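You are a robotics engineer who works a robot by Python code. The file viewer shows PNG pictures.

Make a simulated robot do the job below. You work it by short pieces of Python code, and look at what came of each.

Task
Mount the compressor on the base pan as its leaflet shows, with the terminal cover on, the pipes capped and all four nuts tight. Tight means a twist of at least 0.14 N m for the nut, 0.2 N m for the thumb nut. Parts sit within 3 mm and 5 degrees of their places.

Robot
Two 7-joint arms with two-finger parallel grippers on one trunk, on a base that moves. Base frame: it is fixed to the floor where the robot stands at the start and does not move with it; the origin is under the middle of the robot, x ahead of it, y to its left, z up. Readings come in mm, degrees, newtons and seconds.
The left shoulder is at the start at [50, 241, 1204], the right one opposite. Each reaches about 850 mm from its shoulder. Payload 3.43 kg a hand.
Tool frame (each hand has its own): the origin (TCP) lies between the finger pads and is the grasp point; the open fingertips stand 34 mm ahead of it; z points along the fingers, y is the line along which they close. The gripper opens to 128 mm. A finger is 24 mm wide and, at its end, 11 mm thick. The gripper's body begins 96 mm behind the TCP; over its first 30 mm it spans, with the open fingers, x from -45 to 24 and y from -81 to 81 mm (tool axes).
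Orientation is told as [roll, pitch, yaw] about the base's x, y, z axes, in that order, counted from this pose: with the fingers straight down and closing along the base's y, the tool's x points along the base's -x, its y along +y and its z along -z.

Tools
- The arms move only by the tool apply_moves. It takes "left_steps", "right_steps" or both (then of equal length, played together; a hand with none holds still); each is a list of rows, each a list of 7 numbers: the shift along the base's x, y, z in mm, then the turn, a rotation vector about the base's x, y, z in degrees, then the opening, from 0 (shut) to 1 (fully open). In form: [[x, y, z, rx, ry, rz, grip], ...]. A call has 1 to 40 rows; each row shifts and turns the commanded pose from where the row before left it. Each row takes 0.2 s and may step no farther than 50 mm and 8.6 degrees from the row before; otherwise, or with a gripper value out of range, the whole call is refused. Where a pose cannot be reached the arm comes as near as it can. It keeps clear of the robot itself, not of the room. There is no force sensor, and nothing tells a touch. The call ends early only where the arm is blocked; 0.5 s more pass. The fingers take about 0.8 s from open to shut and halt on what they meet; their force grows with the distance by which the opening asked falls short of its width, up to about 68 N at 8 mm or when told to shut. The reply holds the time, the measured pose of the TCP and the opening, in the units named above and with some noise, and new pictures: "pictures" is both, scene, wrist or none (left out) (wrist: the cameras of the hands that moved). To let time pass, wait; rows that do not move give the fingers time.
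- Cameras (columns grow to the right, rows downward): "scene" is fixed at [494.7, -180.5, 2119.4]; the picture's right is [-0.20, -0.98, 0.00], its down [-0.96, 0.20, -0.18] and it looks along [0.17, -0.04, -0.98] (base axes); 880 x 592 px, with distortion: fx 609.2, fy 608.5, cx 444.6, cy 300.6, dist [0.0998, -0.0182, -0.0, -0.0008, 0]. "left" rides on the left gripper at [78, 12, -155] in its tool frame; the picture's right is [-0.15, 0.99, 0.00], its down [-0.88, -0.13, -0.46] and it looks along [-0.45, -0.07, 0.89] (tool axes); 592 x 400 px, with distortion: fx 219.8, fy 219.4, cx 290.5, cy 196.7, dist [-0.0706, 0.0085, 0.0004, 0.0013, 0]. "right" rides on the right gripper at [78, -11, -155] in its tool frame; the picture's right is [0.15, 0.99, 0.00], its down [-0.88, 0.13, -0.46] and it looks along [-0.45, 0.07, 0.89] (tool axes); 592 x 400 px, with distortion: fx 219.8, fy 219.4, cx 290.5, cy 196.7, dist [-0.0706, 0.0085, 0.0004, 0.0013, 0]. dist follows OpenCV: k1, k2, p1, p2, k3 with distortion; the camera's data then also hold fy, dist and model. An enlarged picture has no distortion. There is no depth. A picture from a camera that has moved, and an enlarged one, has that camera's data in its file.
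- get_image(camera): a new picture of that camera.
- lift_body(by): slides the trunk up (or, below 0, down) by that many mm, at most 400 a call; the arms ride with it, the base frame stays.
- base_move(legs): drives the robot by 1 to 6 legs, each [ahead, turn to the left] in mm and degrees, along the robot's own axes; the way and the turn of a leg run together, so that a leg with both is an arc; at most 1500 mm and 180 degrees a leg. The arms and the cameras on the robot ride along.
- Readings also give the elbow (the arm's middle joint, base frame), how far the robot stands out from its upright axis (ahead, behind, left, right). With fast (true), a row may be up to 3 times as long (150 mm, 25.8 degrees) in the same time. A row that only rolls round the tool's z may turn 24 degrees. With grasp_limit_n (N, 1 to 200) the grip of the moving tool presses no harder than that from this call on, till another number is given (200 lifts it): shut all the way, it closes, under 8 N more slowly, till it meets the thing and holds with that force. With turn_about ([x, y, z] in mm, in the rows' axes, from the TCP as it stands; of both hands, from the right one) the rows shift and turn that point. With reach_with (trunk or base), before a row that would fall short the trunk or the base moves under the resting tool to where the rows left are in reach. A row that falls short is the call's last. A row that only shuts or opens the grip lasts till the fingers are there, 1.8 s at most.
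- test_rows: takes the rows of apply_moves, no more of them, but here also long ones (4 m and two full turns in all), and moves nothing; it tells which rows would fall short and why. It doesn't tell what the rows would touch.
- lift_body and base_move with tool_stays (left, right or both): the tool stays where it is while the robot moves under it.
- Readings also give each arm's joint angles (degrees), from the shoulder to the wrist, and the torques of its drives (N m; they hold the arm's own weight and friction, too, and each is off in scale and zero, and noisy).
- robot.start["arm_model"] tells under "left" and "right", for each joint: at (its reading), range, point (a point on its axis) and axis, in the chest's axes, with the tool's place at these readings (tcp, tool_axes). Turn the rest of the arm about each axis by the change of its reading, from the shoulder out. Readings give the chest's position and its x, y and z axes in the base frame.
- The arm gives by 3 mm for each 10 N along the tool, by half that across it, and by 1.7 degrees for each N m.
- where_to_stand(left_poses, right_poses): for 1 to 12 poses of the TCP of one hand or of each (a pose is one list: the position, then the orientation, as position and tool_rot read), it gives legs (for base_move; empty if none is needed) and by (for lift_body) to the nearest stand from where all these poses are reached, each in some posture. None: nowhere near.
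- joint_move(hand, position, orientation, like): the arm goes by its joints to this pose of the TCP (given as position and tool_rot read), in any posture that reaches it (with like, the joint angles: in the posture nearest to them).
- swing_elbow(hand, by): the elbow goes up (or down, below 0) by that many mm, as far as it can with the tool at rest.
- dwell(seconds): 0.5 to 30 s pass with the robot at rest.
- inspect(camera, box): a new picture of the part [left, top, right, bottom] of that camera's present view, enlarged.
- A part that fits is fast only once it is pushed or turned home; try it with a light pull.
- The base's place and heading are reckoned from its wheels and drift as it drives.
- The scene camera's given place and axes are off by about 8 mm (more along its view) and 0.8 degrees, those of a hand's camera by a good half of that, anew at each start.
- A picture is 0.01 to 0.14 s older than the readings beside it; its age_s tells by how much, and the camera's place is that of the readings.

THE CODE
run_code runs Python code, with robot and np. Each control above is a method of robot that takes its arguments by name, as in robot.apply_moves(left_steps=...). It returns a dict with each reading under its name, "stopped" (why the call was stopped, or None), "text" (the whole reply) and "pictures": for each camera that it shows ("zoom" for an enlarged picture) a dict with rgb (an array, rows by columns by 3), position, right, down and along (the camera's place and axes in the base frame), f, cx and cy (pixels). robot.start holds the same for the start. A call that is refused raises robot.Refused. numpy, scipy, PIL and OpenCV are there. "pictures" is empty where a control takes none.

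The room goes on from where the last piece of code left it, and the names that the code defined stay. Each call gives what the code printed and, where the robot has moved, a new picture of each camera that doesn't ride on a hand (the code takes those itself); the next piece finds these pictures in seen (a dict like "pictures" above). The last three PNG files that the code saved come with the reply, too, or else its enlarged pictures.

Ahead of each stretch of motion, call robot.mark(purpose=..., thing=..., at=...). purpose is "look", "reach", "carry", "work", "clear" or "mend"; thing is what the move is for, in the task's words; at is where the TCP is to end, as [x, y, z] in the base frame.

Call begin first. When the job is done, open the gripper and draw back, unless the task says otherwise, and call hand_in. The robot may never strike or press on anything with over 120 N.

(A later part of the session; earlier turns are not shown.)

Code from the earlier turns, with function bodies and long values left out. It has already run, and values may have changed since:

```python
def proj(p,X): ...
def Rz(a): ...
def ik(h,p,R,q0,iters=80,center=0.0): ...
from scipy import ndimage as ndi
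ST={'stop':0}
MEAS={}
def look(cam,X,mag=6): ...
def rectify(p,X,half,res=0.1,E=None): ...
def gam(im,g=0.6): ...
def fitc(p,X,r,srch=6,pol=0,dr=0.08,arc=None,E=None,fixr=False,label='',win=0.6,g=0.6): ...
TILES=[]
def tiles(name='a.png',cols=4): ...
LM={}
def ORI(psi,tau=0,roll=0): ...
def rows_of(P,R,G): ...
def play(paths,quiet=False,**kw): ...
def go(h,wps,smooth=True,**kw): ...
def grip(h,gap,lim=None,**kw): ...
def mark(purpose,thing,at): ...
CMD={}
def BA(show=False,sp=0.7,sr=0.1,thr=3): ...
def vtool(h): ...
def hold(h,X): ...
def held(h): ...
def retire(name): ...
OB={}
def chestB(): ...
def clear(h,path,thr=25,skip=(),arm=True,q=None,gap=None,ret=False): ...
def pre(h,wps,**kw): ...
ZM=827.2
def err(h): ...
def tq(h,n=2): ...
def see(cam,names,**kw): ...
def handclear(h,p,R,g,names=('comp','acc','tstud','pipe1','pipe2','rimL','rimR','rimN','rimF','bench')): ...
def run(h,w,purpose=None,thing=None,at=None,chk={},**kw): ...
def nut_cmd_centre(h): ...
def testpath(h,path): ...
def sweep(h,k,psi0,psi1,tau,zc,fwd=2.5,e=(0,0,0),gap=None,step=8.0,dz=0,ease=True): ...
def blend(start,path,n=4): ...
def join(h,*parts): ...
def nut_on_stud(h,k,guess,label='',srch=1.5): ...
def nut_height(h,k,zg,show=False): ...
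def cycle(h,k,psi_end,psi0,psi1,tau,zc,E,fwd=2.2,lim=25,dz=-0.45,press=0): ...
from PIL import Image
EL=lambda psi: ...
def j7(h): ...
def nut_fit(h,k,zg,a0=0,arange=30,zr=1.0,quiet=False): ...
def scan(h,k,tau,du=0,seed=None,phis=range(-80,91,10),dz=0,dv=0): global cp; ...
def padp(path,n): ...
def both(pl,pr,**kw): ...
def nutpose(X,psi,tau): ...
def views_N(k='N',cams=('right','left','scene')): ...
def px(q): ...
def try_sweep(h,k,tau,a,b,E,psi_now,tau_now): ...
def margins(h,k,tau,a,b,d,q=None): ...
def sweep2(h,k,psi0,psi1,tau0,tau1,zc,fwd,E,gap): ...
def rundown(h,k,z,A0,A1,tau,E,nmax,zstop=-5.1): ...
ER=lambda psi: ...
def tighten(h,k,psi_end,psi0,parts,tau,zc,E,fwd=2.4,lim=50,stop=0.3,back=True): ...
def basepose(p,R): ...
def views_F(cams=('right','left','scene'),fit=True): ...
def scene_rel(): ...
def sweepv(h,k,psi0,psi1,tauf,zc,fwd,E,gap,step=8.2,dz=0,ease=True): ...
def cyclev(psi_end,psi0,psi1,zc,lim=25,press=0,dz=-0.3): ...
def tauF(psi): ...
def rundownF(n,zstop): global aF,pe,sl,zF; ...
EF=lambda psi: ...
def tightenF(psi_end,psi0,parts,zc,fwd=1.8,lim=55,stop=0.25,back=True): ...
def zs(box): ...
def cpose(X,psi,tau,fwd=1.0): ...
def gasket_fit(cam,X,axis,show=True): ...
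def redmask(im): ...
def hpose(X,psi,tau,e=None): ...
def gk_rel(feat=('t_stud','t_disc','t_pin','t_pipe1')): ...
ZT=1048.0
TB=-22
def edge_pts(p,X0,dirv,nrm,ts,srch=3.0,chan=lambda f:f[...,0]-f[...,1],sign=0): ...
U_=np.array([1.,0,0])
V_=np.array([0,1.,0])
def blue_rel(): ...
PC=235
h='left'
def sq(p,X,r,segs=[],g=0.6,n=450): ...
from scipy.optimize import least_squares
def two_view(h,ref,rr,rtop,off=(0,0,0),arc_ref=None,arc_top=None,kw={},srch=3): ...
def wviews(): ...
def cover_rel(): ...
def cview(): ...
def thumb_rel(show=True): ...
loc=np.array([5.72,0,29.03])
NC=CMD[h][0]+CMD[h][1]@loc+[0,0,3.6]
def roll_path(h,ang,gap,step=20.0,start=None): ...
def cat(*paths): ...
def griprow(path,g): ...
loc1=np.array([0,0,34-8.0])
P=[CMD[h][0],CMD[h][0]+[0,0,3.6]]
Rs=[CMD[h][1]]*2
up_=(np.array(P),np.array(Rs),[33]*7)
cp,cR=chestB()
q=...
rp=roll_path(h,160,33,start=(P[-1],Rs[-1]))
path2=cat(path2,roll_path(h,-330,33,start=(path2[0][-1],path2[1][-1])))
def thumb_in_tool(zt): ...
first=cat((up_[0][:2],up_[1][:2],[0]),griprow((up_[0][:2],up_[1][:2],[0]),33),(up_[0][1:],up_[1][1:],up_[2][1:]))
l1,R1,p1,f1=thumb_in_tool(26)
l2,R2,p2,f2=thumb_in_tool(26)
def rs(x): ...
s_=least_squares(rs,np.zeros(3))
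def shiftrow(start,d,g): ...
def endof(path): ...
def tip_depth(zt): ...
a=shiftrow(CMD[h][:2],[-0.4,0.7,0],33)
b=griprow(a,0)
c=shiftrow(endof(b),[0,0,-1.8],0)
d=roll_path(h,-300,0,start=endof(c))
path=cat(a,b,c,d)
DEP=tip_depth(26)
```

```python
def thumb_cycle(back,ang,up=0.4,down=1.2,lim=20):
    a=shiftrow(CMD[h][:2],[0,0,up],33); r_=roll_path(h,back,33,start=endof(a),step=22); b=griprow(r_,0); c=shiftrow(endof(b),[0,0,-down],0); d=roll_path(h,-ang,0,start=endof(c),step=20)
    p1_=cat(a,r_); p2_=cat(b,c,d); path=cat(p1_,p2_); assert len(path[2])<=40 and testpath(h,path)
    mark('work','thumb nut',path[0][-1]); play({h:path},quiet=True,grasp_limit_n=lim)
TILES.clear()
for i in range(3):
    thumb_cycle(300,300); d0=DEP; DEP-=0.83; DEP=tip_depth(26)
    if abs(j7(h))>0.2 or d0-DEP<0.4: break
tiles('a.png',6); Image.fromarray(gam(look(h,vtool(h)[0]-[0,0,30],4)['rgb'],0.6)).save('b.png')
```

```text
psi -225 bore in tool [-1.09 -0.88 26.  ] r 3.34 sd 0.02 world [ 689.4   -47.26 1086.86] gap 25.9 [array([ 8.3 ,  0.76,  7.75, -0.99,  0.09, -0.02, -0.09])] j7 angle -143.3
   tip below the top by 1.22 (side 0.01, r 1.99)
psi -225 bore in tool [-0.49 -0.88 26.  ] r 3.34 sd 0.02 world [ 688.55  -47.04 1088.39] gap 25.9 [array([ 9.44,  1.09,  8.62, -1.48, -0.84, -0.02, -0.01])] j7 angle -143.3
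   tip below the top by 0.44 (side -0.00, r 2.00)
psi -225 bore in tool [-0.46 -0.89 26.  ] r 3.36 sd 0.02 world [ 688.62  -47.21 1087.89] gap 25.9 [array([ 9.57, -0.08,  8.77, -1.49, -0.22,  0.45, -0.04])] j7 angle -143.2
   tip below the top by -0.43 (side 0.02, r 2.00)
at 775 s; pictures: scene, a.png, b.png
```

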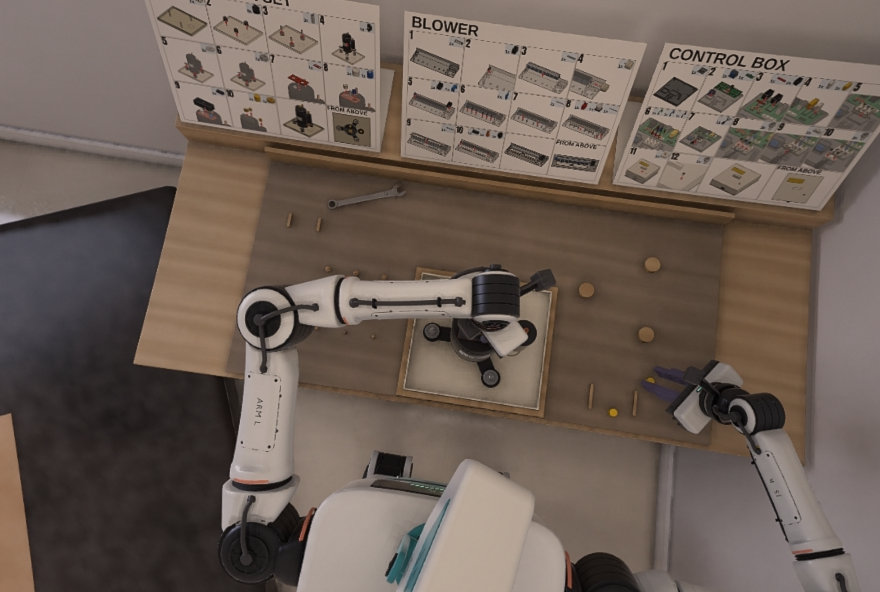

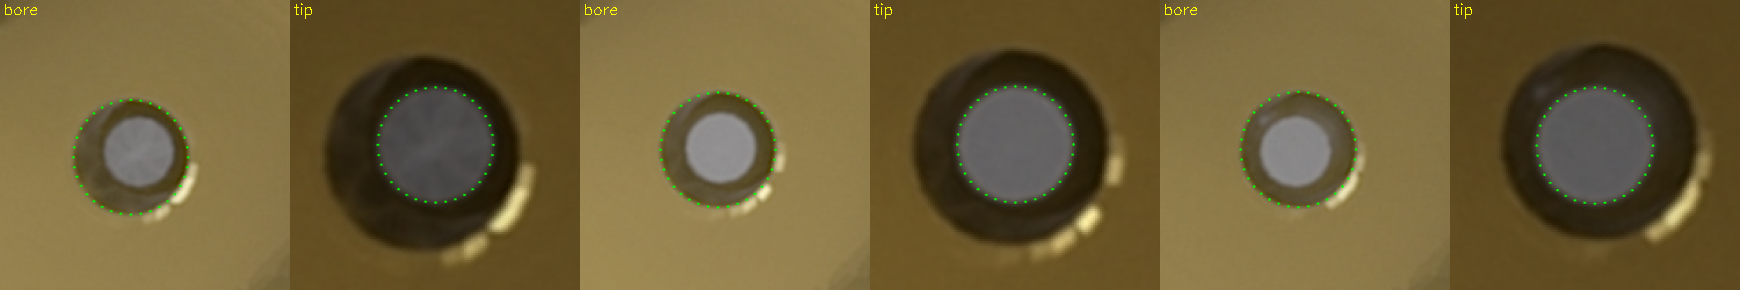

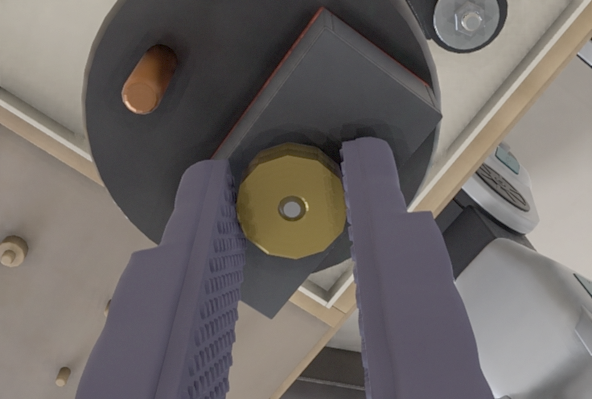

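```python
TILES.clear(); thumb_cycle(300,150,up=0.0,down=1.2,lim=28); DEP-=0.42; DEP=tip_depth(26); done=150
while done<300 and abs(j7(h))<0.33:
    st=30 if abs(j7(h))<0.12 else 15
    play({h:roll_path(h,-st,0,step=15)},quiet=True); done+=st; DEP=tip_depth(26)
print(done); TILES[:]=TILES[-4:]; tiles('a.png',4); Image.fromarray(gam(look(h,vtool(h)[0]-[0,0,30],4)['rgb'],0.6)).save('b.png')
```

```text
psi -75 bore in tool [-0.66 -0.9  26.  ] r 3.33 sd 0.05 world [ 689.79  -47.05 1086.21] gap 26.0 [array([ 8.56,  1.31,  6.44, -1.92, -0.62, -0.02, -0.04])] j7 angle 2.5
   tip below the top by -0.79 (side -0.01, r 2.02)
psi -105 bore in tool [-0.72 -0.88 26.  ] r 3.30 sd 0.06 world [ 689.81  -46.82 1086.09] gap 26.0 [array([ 9.03,  0.9 ,  7.13, -1.67,  0.26, -0.12, -0.05])] j7 angle -25.8
   tip below the top by -0.75 (side -0.02, r 2.02)
psi -135 bore in tool [-0.76 -0.9  26.  ] r 3.28 sd 0.07 world [ 689.77  -46.85 1085.36] gap 26.0 [array([ 9.02,  0.9 ,  8.3 , -1.24, -0.22, -0.27,  0.  ])] j7 angle -55.1
   tip below the top by -0.78 (side -0.02, r 2.02)
psi -165 bore in tool [-0.71 -0.89 26.  ] r 3.32 sd 0.04 world [ 687.42  -47.89 1084.1 ] gap 26.0 [array([ 9.12,  0.54,  7.93, -1.09, -0.21, -0.24, -0.15])] j7 angle -84.2
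   tip below the top by -0.98 (side -0.02, r 2.02)
psi -179 bore in tool [-0.79 -0.9  26.  ] r 3.27 sd 0.07 world [ 689.48  -46.46 1084.71] gap 26.0 [array([ 9.12,  0.76,  8.23, -1.07, -0.06, -0.14, -0.32])] j7 angle -98.5
   tip below the top by -0.84 (side -0.01, r 2.02)
psi -195 bore in tool [-0.66 -0.93 26.  ] r 3.33 sd 0.05 world [ 688.46  -46.41 1085.05] gap 25.4 [array([ 9.18,  1.12,  8.49, -1.51,  0.13, -0.07,  0.19])] j7 angle -113.9
   tip below the top by -1.02 (side -0.01, r 2.02)
psi -209 bore in tool [-0.92 -0.91 26.  ] r 3.29 sd 0.06 world [ 688.98  -48.23 1084.31] gap 25.5 [array([ 9.21,  0.58,  8.63, -0.8 , -0.09, -0.32, -0.49])] j7 angle -127.6
   tip below the top by -0.88 (side -0.01, r 2.02)
285
at 789 s; pictures: scene, a.png, b.png
```

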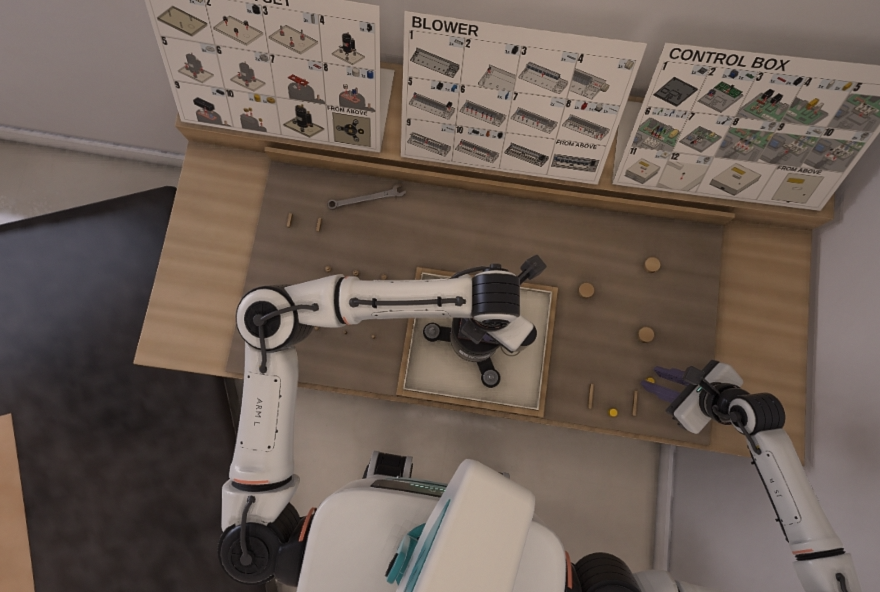

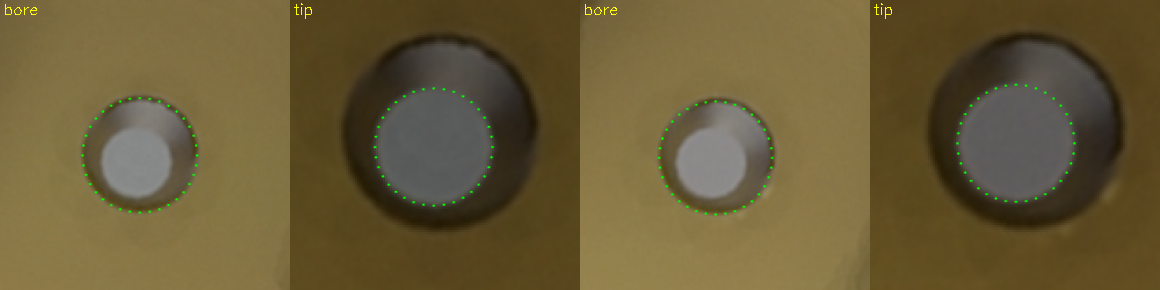

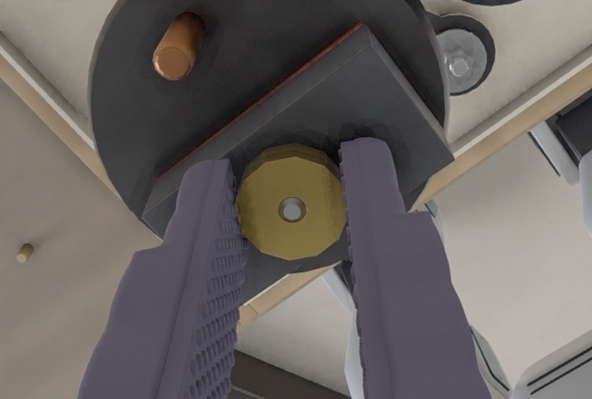

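```python
OB['thumb']=('cyl',np.array([689.3,-47.4]),13.5,1072,1086)
pL,RL,_=CMD[h]; pk,Rk=cpose([690,205,1115],-90,42,0)
w=[(pL+[0,0,28],RL,34,14),([690,40,1160],ORI(-165,10),45),([690,160,1160],ORI(-110,30),55),(pk,Rk,60)]
t=pre(h,w); assert 'every row' in t['text']
mark('clear','thumb nut',pk); grip(h,33,lim=200); run(h,w)
ps=look('scene',[688,-47,1072],8); Image.fromarray(gam(rectify(ps,np.array([688.5,-47.5,1072.5]),55,0.18)[0],0.5)).save('b.png')
Image.fromarray(gam(look('left',[705,-60,1065],6)['rgb'],0.6)).save('a.png')
```

```text
near: fing-thumb 2.7@0, fing-cover 3.4@0, fing-white 10.3@0, fing-tstud 12.8@0, fing-blue 12.9@0, fing-pipe1 20.3@0 of 20
  ik err 0.0 margin 8 end q [101  73 -81 102 133 -85 -55]
20 rows: every row is in reach
left tcp [ 688.01  -46.28 1111.1 ] tip [ 687.93  -46.17 1077.1 ] rpy [ -0.1  -0.2 150.2] gap 33.4 | meas-cmd [-1.71  0.42  1.2 ] [0.19 0.12 0.2 ] q [ 105    8  -82   87  105 -101 -128] chest z 1201.7
near: fing-thumb 2.7@0, fing-cover 3.4@0, fing-white 10.3@0, fing-tstud 12.8@0, fing-blue 12.9@0, fing-pipe1 20.3@0 of 20
  ik err 0.0 margin 8 end q [101  73 -81 102 133 -85 -55]
20 rows: every row is in reach
left tcp [ 688.33  217.92 1149.8 ] tip [ 688.31  195.22 1124.49] rpy [ -0.3 -41.9 -89.6] gap 60.3 | meas-cmd [-1.67 -1.28  1.84] [0.1  0.22 0.2 ] q [108  73 -89 103 134 -83 -56] chest z 1203.6
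at 795 s; pictures: scene, b.png, a.png
```

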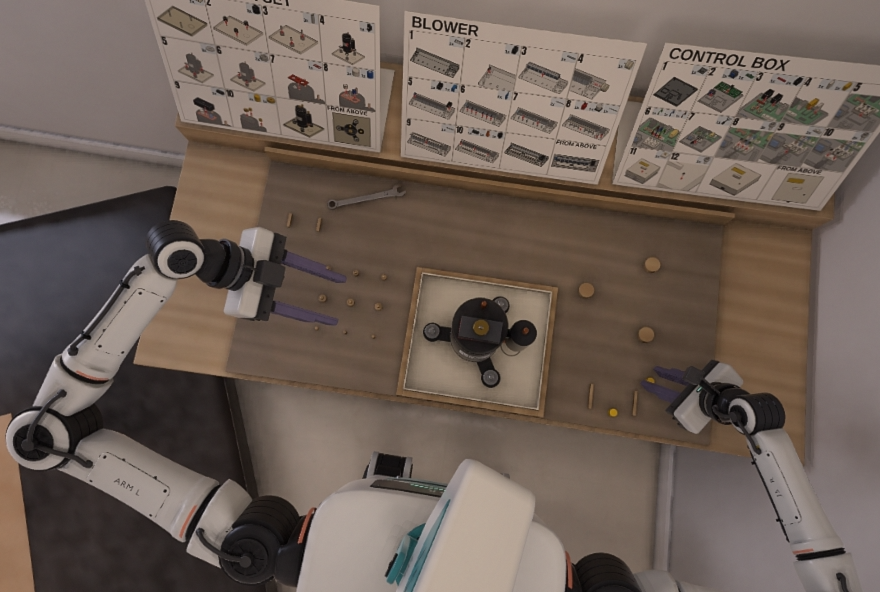

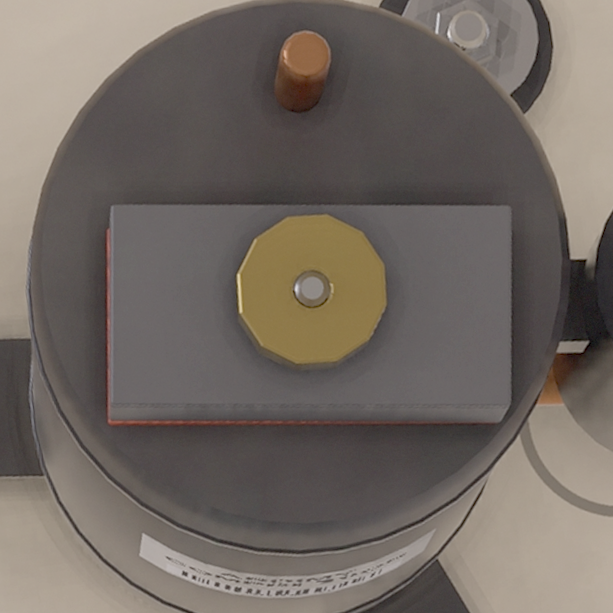

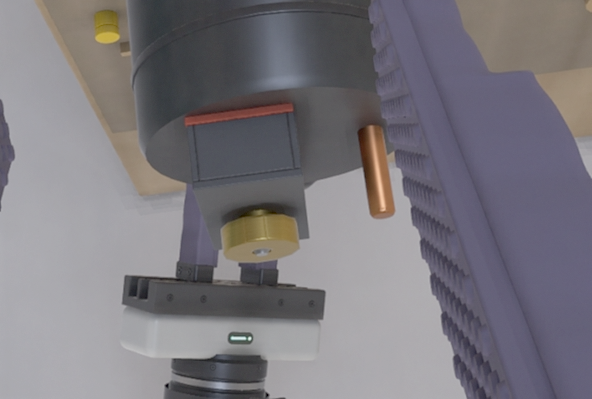

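```python
h='right'; TILES.clear()
def top_of(cam,X,r,mag=8,**kw):
    f=fitc(look(cam,X,mag if cam=='scene' else 6),np.array(X,float),r,**{**dict(srch=2,dr=0.04,win=0.3),**kw}); return f
P1=top_of('scene',[732.6,-46.9,1078.5],4.3,label='pipe1')['C']; P2=top_of('scene',[702.0,-127.5,1056.0],4.3,label='pipe2')['C']; AC=top_of('scene',[701.6,-127.4,1026.0],23.9,dr=0.01,label='acc',g=0.5)['C']; TN_=top_of('scene',[689.7,-47.6,1086.5],2.05,label='tip',srch=1,win=0.2)['C']
print(P1,P2,AC,TN_); tiles('c.png'); TILES.clear()
def fetch_cap(name,psi,others):
    see(h,[name]+others); BA(); C=LM[name]; e=err(h); pw,Rw=cpose([C[0],C[1],ZM+5],psi,TB,3)
    run(h,[(pw-e+[0,0,9],Rw,24,9),(pw-e,None,None,5)],'reach','yellow pipe cap',pw,grasp_limit_n=200)
    see(h,[name]+others); BA(); C=LM[name].copy(); retire(name); tp,tR=vtool(h); print('corner',Rz(180-psi)@(tp+tR@[-11.5,0,34]-C))
    grip(h,0,lim=32); f=fitc(look(h,C,6),C,7.75,srch=2.5,dr=0.02,label='held'); print(f['C']-C,f['r']); hold(h,f['C']); tp,tR=vtool(h); print('in tool',(held(h)-tp)@tR)
fetch_cap('cap2',PC,['cap1']); tiles('a.png',5)
HC=15.6; e0=[0.5,-0.8,-1.0]; PP1=215
w=[(CMD[h][0]+[0,0,35],None,None,18),(*hpose([705,-300,1060],228,TB,e0),None),(*hpose([730,-130,1135],PP1,TB,e0),None,30),(*hpose(P1+[0,-6,HC+18],PP1,TB,e0),None,14),(*hpose(P1+[0,0,HC+6],PP1,TB,e0),None,7)]
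t=pre(h,w); p,R=hpose(P1+[0,0,4],PP1,TB,[0,0,0]); print('seated clearance',handclear(h,p,R,22,names=('cover','thumb','tstud')))
```

```text
[ 733.01  -47.1  1078.5 ] [ 701.98 -127.99 1056.  ] [ 701.56 -127.58 1026.  ] [ 689.6   -47.95 1086.5 ]
BA rms 0.24 n 381 
near: fing-strips2 -0.0@5, fing-bench 6.0@6 of 6
  ik err 0.0 margin 23 end q [ 103   90 -124  109  -82   52  -41]
6 rows: every row is in reach
right tcp [ 670.8  -419.74  872.2 ] tip [ 678.14 -409.26  840.7 ] rpy [  -0.    22.1 -125. ] gap 23.8 | meas-cmd [ 0.82  0.03 -0.93] [ 0.08 -0.06  0.  ] q [ 102   89 -124  109  -82   52  -41] chest z 1203.6
BA rms 0.24 n 383 
corner [ -2.57  -0.92 -11.32]
right tcp [ 670.9 -419.7  872.2] tip [ 678.23 -409.22  840.7 ] rpy [  -0.    22.1 -125. ] gap 14.5 | meas-cmd [ 0.92  0.06 -0.93] [ 0.08 -0.06  0.  ] q [ 102   89 -123  109  -82   52  -41] chest z 1203.6
[ 0.04 -0.2   0.  ] 7.811933537572359
in tool [-4.99 -0.62 24.4 ]
near: fing-strips2 4.2@0, fing-bench 6.0@0, fing-pipe1 10.5@23, fing-thumb 20.6@23, fing-cover 22.0@23 of 23
  ik err 0.0 margin 24 end q [ 123   27 -101  107  -76   70   45]
23 rows: every row is in reach
seated clearance 11.014952846160455
at 797 s; pictures: scene, c.png, a.png
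```

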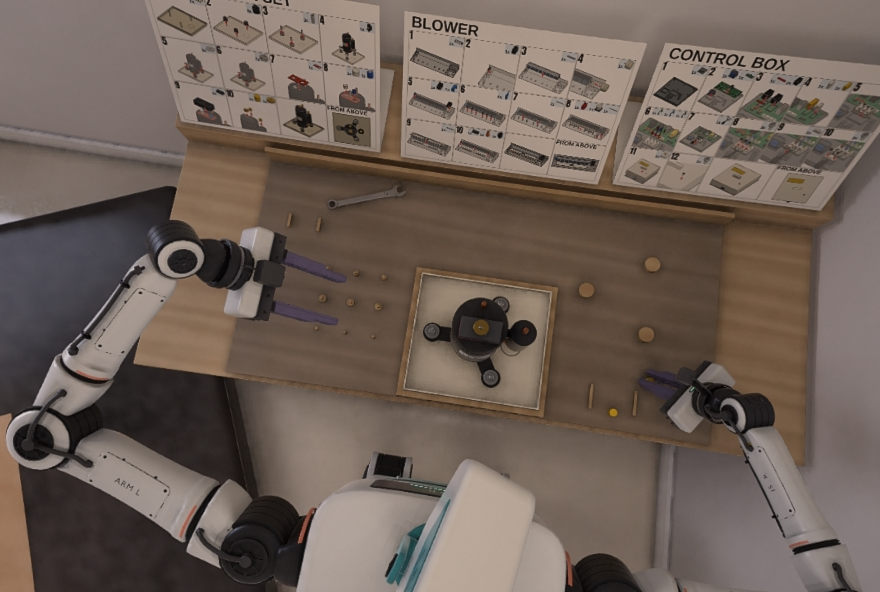

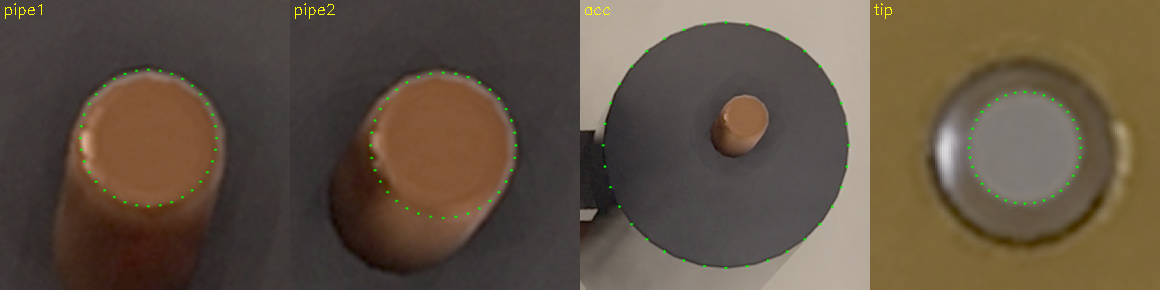

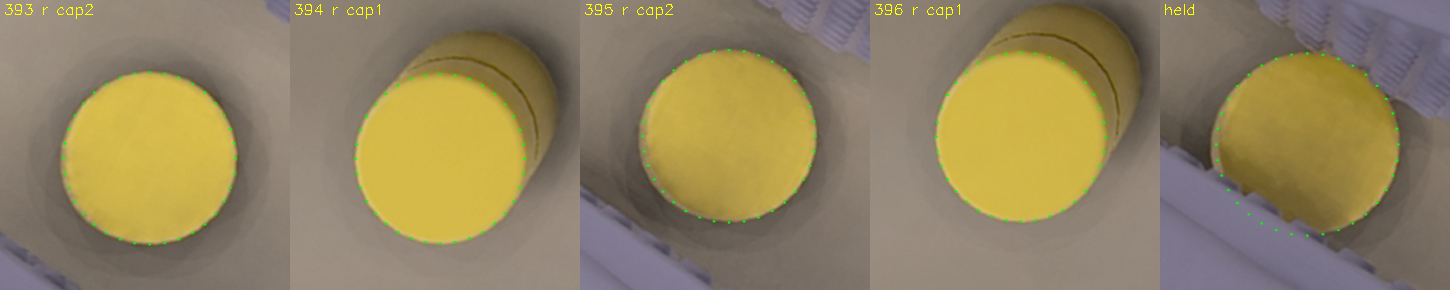

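```python
def fdir(psi): return -np.array([np.cos(np.radians(psi)),np.sin(np.radians(psi)),0])
w=[(CMD[h][0]+[0,0,35],None,None,18),(*hpose([700,-300,1060],228,TB,e0),None),(*hpose([712,-130,1135],PP1,TB,e0),None,30),(*hpose(P1-17*fdir(PP1)+[0,-6,HC+26],PP1,TB,e0),None,14),(*hpose(P1-14*fdir(PP1)+[0,0,HC+14],PP1,TB,e0),None,7)]
run(h,w,'carry','yellow cap onto the discharge pipe',hpose(P1+[0,0,5],PP1,TB,[0,0,0])[0])
TILES.clear(); C=held(h); p=look(h,C,5); Image.fromarray(gam(p['rgb'],0.6)).save('b.png')
fp=fitc(p,P1,4.4,srch=2.5,dr=0.04,win=0.3,label='pipe'); fc=fitc(p,C,7.8,srch=1,dr=0.02,label='cap'); ft=fitc(p,TN_,2.05,srch=2.5,dr=0.05,win=0.2,label='tip')
print('pipe',fp['C']-P1,fp['r'],'tip',ft['C']-TN_,ft['r'],'cap-pipe',fc['C']-fp['C'],err(h)); tiles('a.png')
```

```text
near: fing-strips2 4.2@0, fing-bench 6.0@0, fing-thumb 13.7@23, fing-tstud 20.0@23, fing-pipe1 21.6@23 of 23
  ik err 0.0 margin 23 end q [ 125   29 -101  110  -75   71   45]
23 rows: every row is in reach
right tcp [ 718.64  -57.54 1132.1 ] tip [ 729.1   -50.26 1100.58] rpy [   0.1   22.  -144.9] gap 14.5 | meas-cmd [ 0.94 -0.1  -1.49] [-0.08 -0.05  0.06] q [123  29 -99 110 -76  72  46] chest z 1202.8
pipe [-0.62 -1.18  0.  ] 4.593270022843658 tip [-0.47 -5.58  0.  ] 9.209177543445026 cap-pipe [-10.49  -9.38  27.99] [ 0.92 -3.3  -2.6 ]
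at 802 s; pictures: scene, b.png, a.png
```

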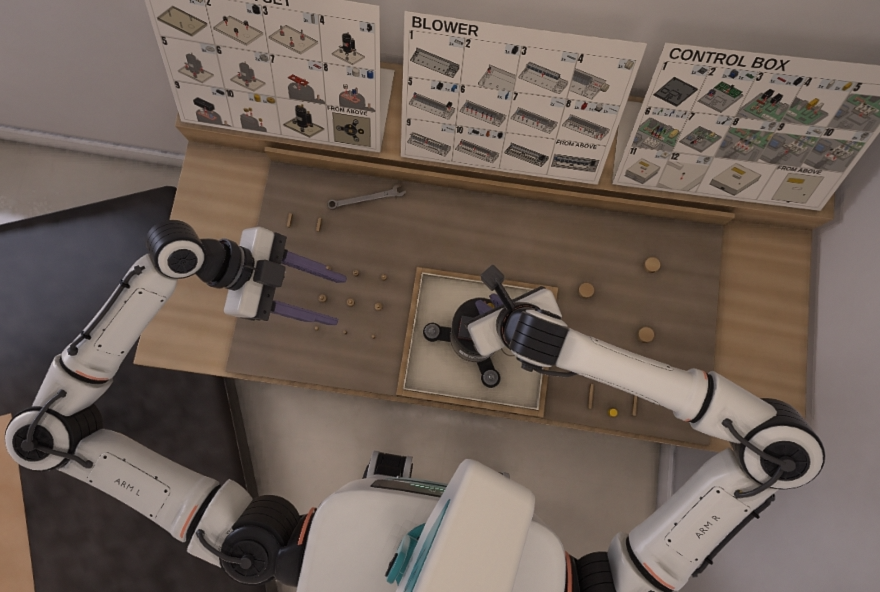

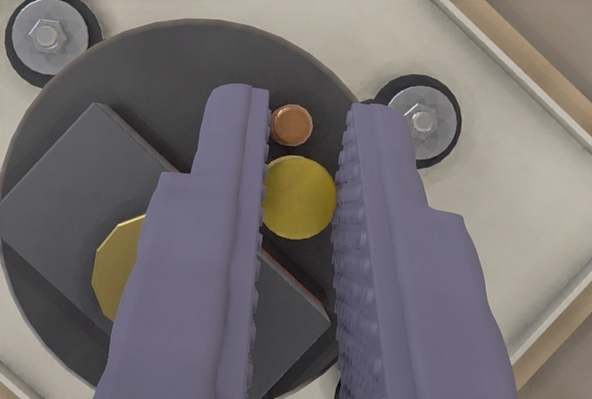

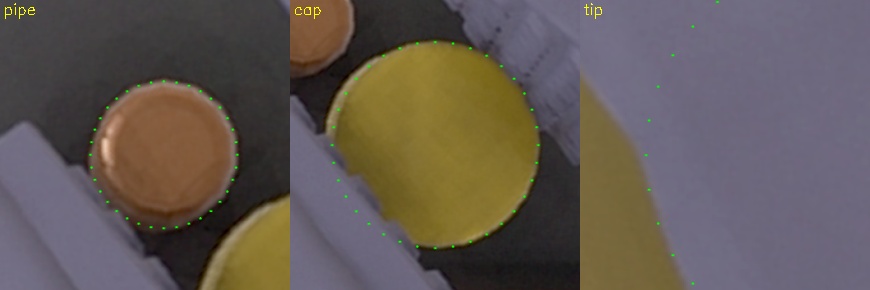

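```python
def rim_centre(p,X0,r,angs,srch=3.0):
    """centre of a dark disc from its outline against the bright pan"""
    pts=[]
    for a in np.radians(angs):
        n_=np.array([np.cos(a),np.sin(a),0]); s=edge_pts(p,X0+r*n_,np.zeros(3),n_,[0],srch=srch,chan=lambda f:f.mean(-1),sign=1)[0]; pts.append(X0+(r+s)*n_)
    pts=np.array(pts)[:,:2]; f=least_squares(lambda x:np.linalg.norm(pts-x[:2],axis=1)-x[2],[X0[0],X0[1],r],loss='soft_l1',f_scale=0.1); return f.x,np.median(abs(f.fun))
CT=np.array([700.8,-47.8,ZT-2]); ANG=list(range(40,150,4))+list(range(-40,-18,4))
TILES.clear(); p=look(h,held(h),4); r0,sd=rim_centre(p,CT,49,ANG); fp=fitc(p,P1,4.5,srch=2.5,dr=0.04,win=0.3); fc=fitc(p,held(h),7.8,srch=1,dr=0.02); OFFP=fp['C'][:2]-r0[:2]; print(r0,sd,OFFP,fc['C']-fp['C'])
d_=fc['C']-fp['C']; p0=CMD[h][0].copy(); dz=HC+2.5-d_[2]
go(h,[(p0+[-d_[0],-d_[1],dz+5],None,None,5),(p0+[-d_[0],-d_[1],dz],None,None,2.5)])
def cap_rel(PX,CT,r,ANG,OFFP):
    TILES.clear(); p=look(h,held(h),4); r1,sd=rim_centre(p,CT,r,ANG); fc=fitc(p,held(h),7.8,srch=1,dr=0.02); d=fc['C']-np.r_[r1[:2]+OFFP,PX[2]]; print('rim',r1,sd,'cap-pipe',d,err(h),tq(h,1))
    pl=look('left',PX,6); Image.fromarray(np.hstack([sq(p,held(h),190,n=500),sq(pl,PX,90,n=500)])).save('b.png'); return d
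d_=cap_rel(P1,CT,49,ANG,OFFP)
```

```text
[700.66 -47.69  48.22] 0.1816428868819493 [31.76 -0.59] [-10.52  -9.39  27.99]
right tcp [ 729.82  -48.23 1121.7 ] tip [ 740.28  -40.95 1090.18] rpy [   0.1   22.  -144.9] gap 14.5 | meas-cmd [ 1.6  -0.18 -2.  ] [-0.08 -0.05  0.06] q [ 122   27 -100  108  -77   70   46] chest z 1203.2
rim [699.67 -47.81  49.27] 0.06798782971015171 cap-pipe [-0.12  1.15 18.77] [-0.21 -2.32 -1.94] [array([12.14,  0.12,  7.41, -3.56, -0.22, -0.26,  0.03])]
at 804 s; pictures: scene, b.png
```

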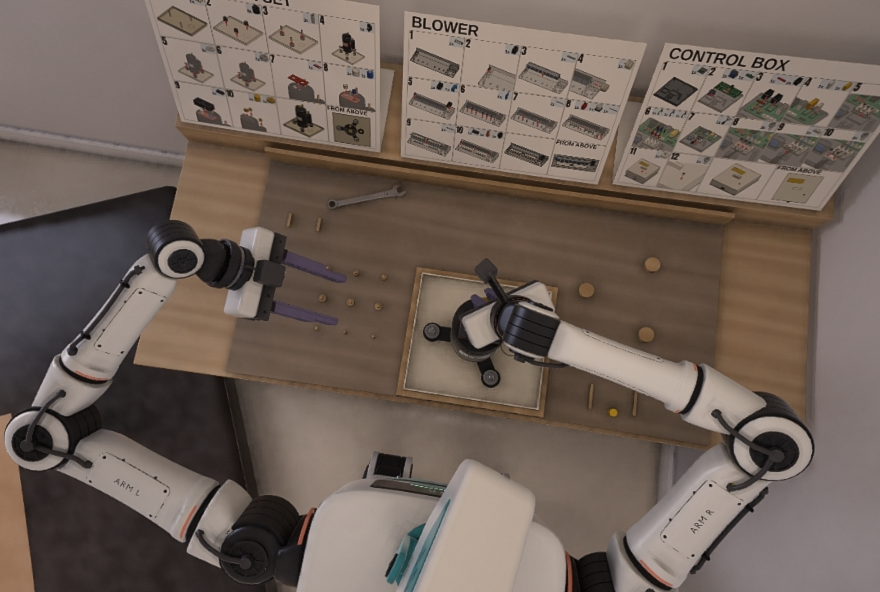

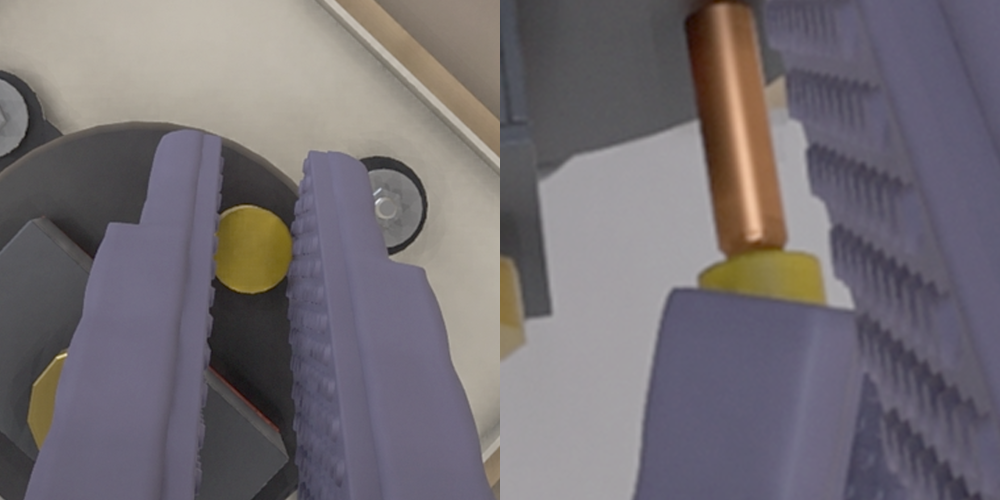

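```python
def cover_ref(p):
    lum=lambda f:f.mean(-1); K=np.array([706.9,-12.2,1072.3])
    a=edge_pts(p,K,-U_,V_,np.arange(4,30,2.),srch=2.5,chan=lum); b=edge_pts(p,K,-V_,U_,np.arange(2,14,1.5),srch=2.5,chan=lum); print('end',a.round(1),'side',b.round(1)); return K[:2]+[np.median(b),np.median(a)]
k0=cover_ref(p); OFFK=fp['C'][:2]-k0; pn=look(h,held(h),4); k1=cover_ref(pn); fc=fitc(pn,held(h),7.8,srch=1,dr=0.02); print(k0,k1,OFFK,'cap-pipe',fc['C'][:2]-k1-OFFK)
Image.fromarray(np.hstack([gam(rectify(q_,np.array([712,-30,1072.3]),35,0.14)[0],0.45) for q_ in (p,pn)])).save('a.png')
```

```text
end [-1.3 -1.3 -1.3 -1.3 -1.3 -1.3 -1.3 -1.3 -1.3 -1.3 -1.3  2.2  1.2] side [-0.1  0.9  1.3  1.3  1.2  1.3  1.3  1.2]
end [-0.5 -0.5 -0.5 -0.5 -0.4 -0.4 -0.4 -0.4 -0.4 -0.4 -0.5 -0.4 -0.4] side [-0.1  0.8  0.9  0.9  0.9  0.9  1.   1. ]
[708.17 -13.5 ] [707.85 -12.6 ] [ 24.25 -34.78] cap-pipe [-0.78  0.16]
at 804 s; pictures: a.png
```

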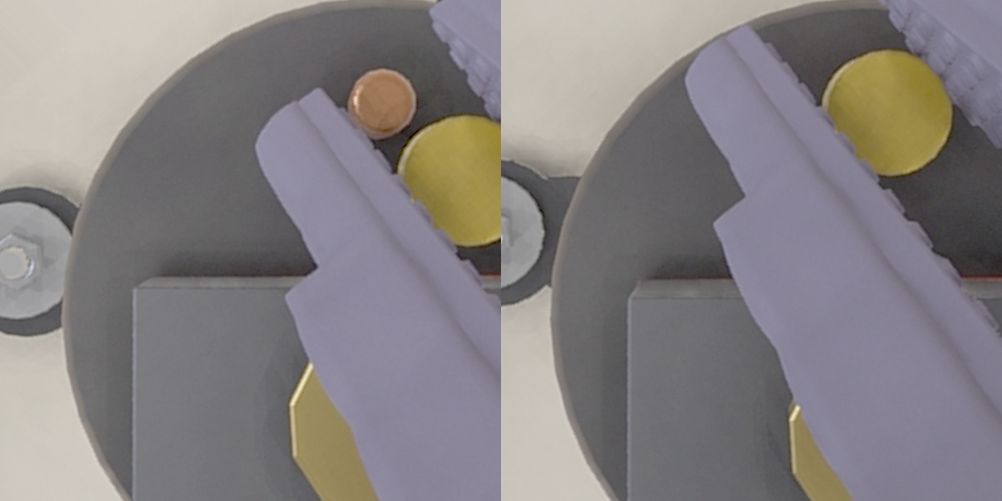

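```python
def capview(PX):
    pl=look('left',PX,6); p=look(h,held(h),4); Image.fromarray(np.hstack([sq(p,held(h),190,n=500),sq(pl,PX-[0,0,5],90,n=500)])).save('b.png'); print('top above pipe top %.1f'%(held(h)[2]-PX[2]),MEAS[h][0]-CMD[h][0],tq(h,1))
p0=CMD[h][0].copy(); go(h,[(p0+[-0.1,-0.1,-10],None,None,2.2)]); capview(P1)
```

```text
right tcp [ 729.13  -48.37 1113.  ] tip [ 739.62  -41.15 1081.48] rpy [   0.2   22.  -144.9] gap 14.5 | meas-cmd [ 1.01 -0.23 -0.7 ] [-0.15 -0.11  0.03] q [ 121   27 -101  108  -79   70   46] chest z 1203.2
top above pipe top 9.2 [ 1.01 -0.23 -0.7 ] [array([12.04, -0.53,  7.87, -3.69, -0.05, -0.49, -0.03])]
at 806 s; pictures: scene, b.png
```

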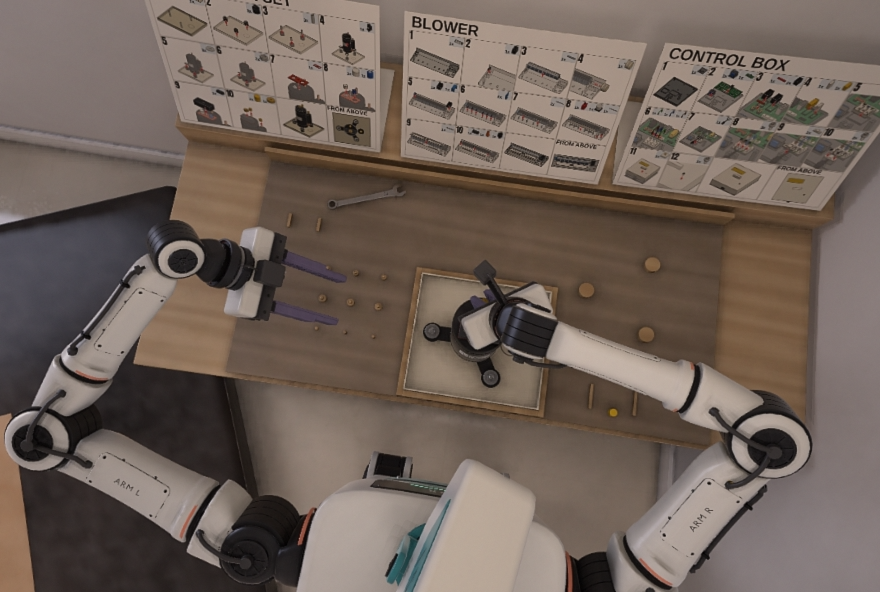

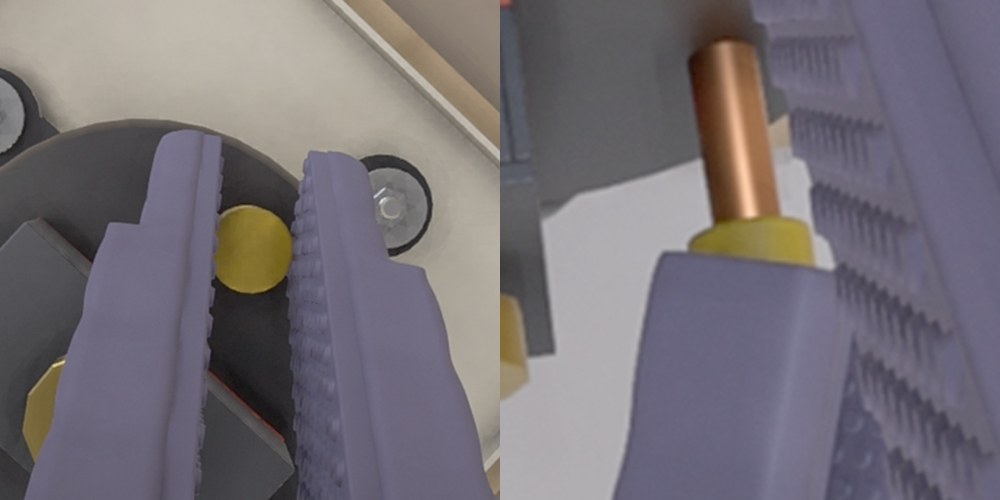

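```python
p0=CMD[h][0].copy(); mark('work','yellow pipe cap',p0+[0,0,-3.5]); go(h,[(p0+[0,0,-8.5],None,None,2.2)]); capview(P1)
```

```text
right tcp [ 729.18  -48.78 1109.9 ] tip [ 739.86  -41.45 1078.47] rpy [   0.2   22.4 -145. ] gap 14.5 | meas-cmd [ 1.05 -0.64  4.7 ] [ 0.08 -0.43 -0.08] q [ 121   27 -101  109  -79   69   47] chest z 1204.0
top above pipe top 6.3 [ 1.05 -0.64  4.7 ] [array([ 8.36, -1.11,  3.44, -1.11,  0.3 , -0.28,  0.02])]
at 807 s; pictures: scene, b.png
```

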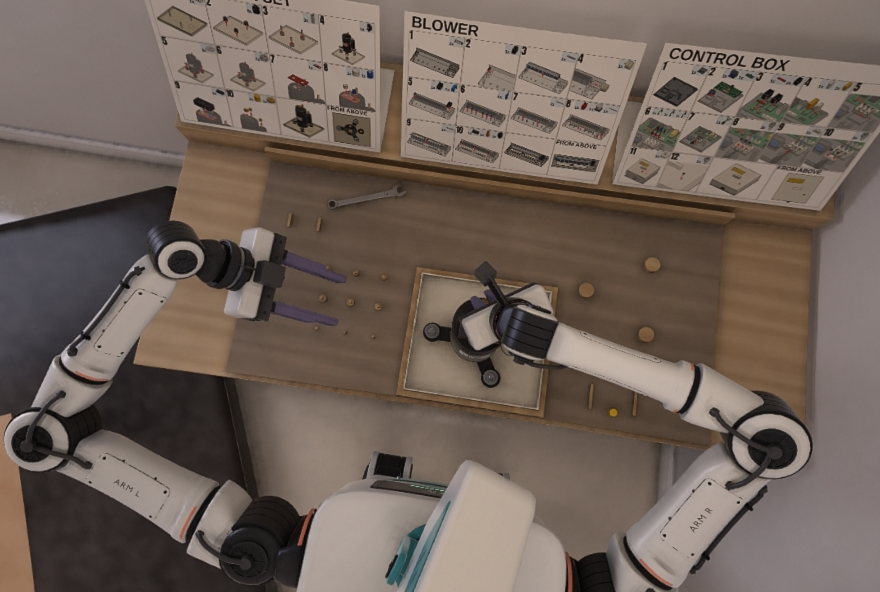

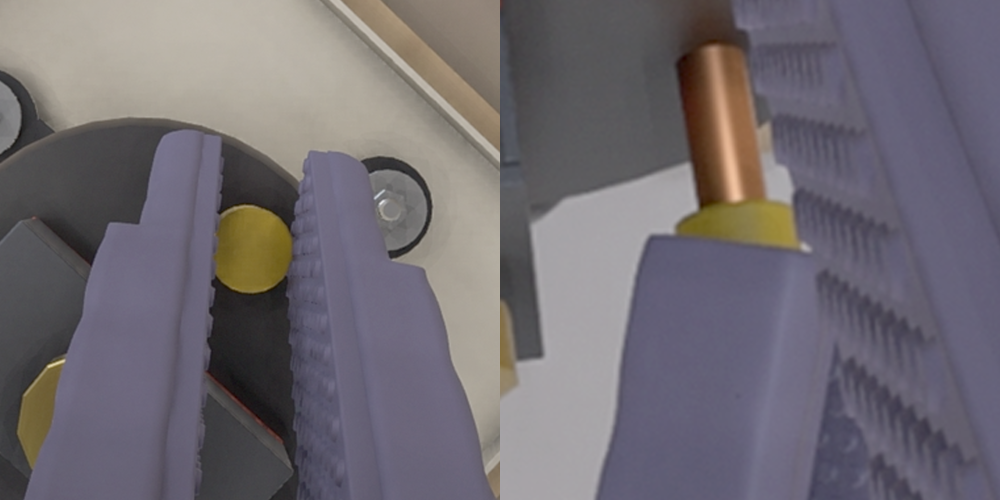

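```python
im_b=np.array(Image.open('b.png'))[:,500:]; go(h,[(CMD[h][0]+[0,0,5.7+3.0],None,None,2.5)]); capview(P1); Image.fromarray(np.hstack([im_b,np.array(Image.open('b.png'))[:,500:]])).save('b.png')
```

```text
right tcp [ 728.69  -47.15 1114.2 ] tip [ 739.12  -39.75 1082.7 ] rpy [  -0.1   22.1 -144.9] gap 14.5 | meas-cmd [0.56 0.99 0.3 ] [ 0.13 -0.03  0.14] q [ 121   27 -101  108  -79   70   46] chest z 1203.3
top above pipe top 9.8 [0.56 0.99 0.3 ] [array([11.62,  1.44,  7.26, -3.7 , -0.22, -0.24, -0.01])]
at 809 s; pictures: scene, b.png
```

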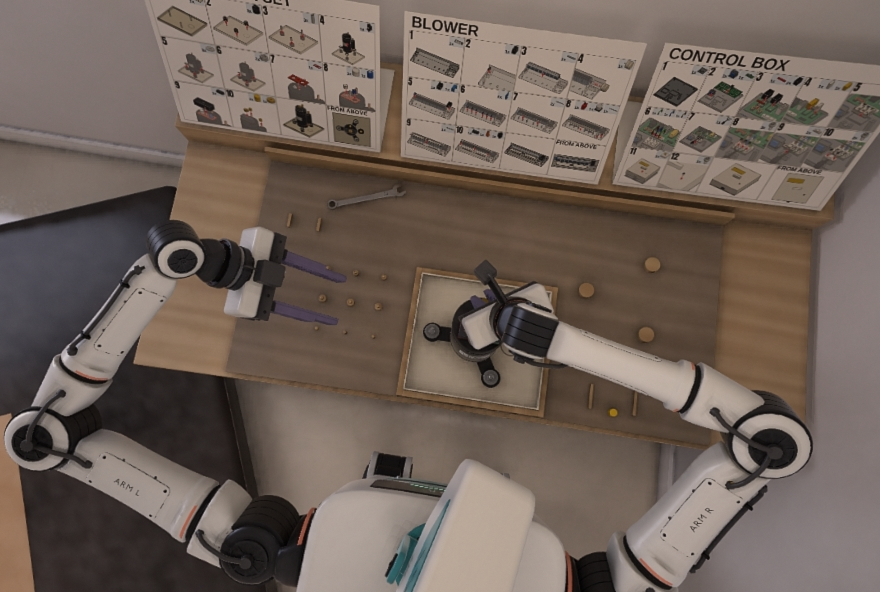

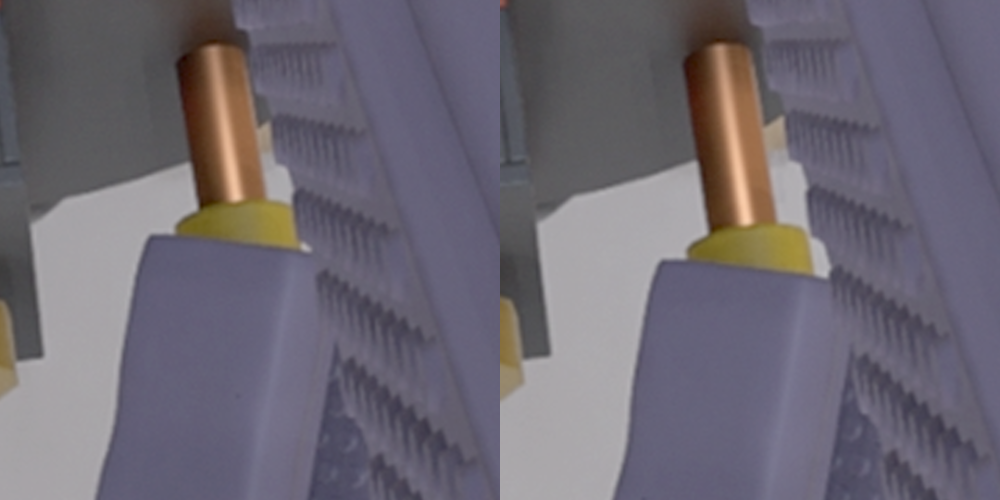

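```python
p0=CMD[h][0].copy(); mark('mend','yellow pipe cap',p0+[0,0,-3.4])
go(h,[(p0+[0,0,10],None,None,3)],grasp_limit_n=45); capview(P1); ims=[np.array(Image.open('b.png'))[:,500:]]
pl=look('left',P1,6); pn=look(h,held(h),4); k1=cover_ref(pn); fc=fitc(pn,held(h),7.8,srch=1,dr=0.02); print('cap-pipe (u biased by -0.9)',fc['C'][:2]-k1-OFFK)
```

```text
right tcp [ 729.02  -47.78 1123.6 ] tip [ 739.45  -40.37 1092.1 ] rpy [  -0.1   22.1 -144.9] gap 14.3 | meas-cmd [ 0.9   0.37 -0.3 ] [ 0.13 -0.03  0.14] q [ 122   27 -100  108  -78   70   46] chest z 1203.3
top above pipe top 18.5 [ 0.9   0.37 -0.3 ] [array([12.51,  0.89,  7.66, -4.35, -0.14, -0.18, -0.07])]
end [-0.2 -0.2 -0.2 -0.2 -0.1 -0.1 -0.1 -0.1 -0.1 -0.1 -0.2 -0.1 -0.1] side [1.4 1.4 1.5 1.5 1.5 1.5 1.5 1.6]
cap-pipe (u biased by -0.9) [-0.82 -0.1 ]
at 810 s; pictures: scene, b.png
```

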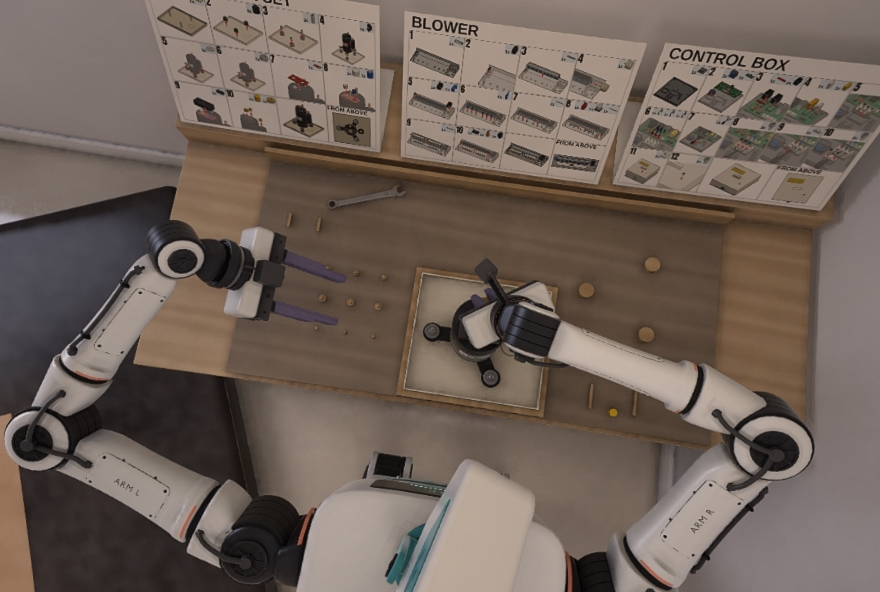

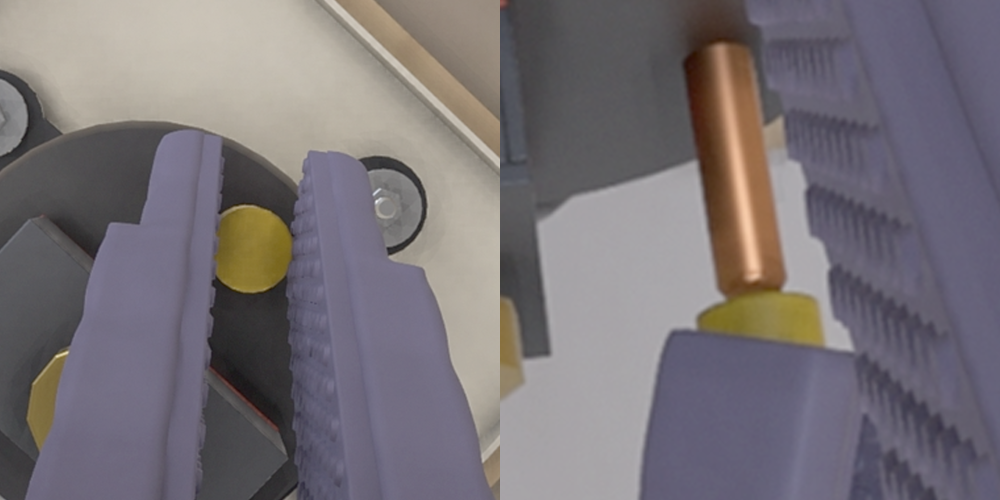

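```python
def bare(PX,zb):
    p=look('left',PX,6); Z=np.array([0,0,1.]); us=np.arange(-3.5,3.6,0.5); zs_=np.arange(zb-8,PX[2]+12,0.05)
    im=p['rgb'].astype(np.float32); cop=ndi.gaussian_filter(im[...,0]-im[...,1],0.7); prof=[]
    for du in us:
        uv=np.array([proj(p,np.r_[PX[0]+du,PX[1]+4,z]) for z in zs_[[0,len(zs_)//2,-1]]]); zz=zs_[[0,len(zs_)//2,-1]]
        prof.append(ndi.map_coordinates(cop,[np.interp(zs_,zz,uv[:,1]),np.interp(zs_,zz,uv[:,0])],order=1))
    prof=np.median(prof,0); g=ndi.gaussian_filter1d(prof,4,order=1); m=zs_<zb+6; a=zs_[m][g[m].argmax()]; m=zs_>zb+10; b=zs_[m][g[m].argmin()]; return round(b-a,2)
print('now',bare(P1,ZT)); zN0=CMD[h][0][2]-13.1; p0=CMD[h][0].copy()
go(h,[(np.r_[p0[:2],zN0+2],None,None,3.5),(np.r_[p0[:2],zN0-5],None,None,2.5)]); capview(P1); print(bare(P1,ZT)); ims=[np.array(Image.open('b.png'))[:,500:]]
go(h,[(np.r_[p0[:2],zN0-10.5],None,None,2.5)]); capview(P1); print(bare(P1,ZT)); ims.append(np.array(Image.open('b.png'))[:,500:]); Image.fromarray(np.hstack(ims)).save('b.png')
```

```text
now 31.45
right tcp [ 727.79  -47.91 1109.2 ] tip [ 738.4   -40.47 1077.77] rpy [  -0.    22.4 -145. ] gap 14.3 | meas-cmd [-0.33  0.24  3.4 ] [ 0.23 -0.33  0.  ] q [ 120   27 -101  109  -80   69   47] chest z 1204.2
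top above pipe top 6.0 [-0.33  0.24  3.4 ] [array([ 8.61, -1.95,  4.13, -1.42,  0.31, -0.36,  0.  ])]
20.55
right tcp [ 727.57  -47.88 1109.2 ] tip [ 738.45  -40.45 1077.86] rpy [   0.3   22.8 -144.9] gap 14.3 | meas-cmd [-0.56  0.26  8.9 ] [ 0.23 -0.81 -0.01] q [ 120   27 -101  109  -80   69   47] chest z 1203.6
top above pipe top 6.1 [-0.56  0.26  8.9 ] [array([ 3.45, -3.57, -0.09,  1.03,  0.69, -0.26,  0.04])]
20.65
at 813 s; pictures: scene, b.png
```

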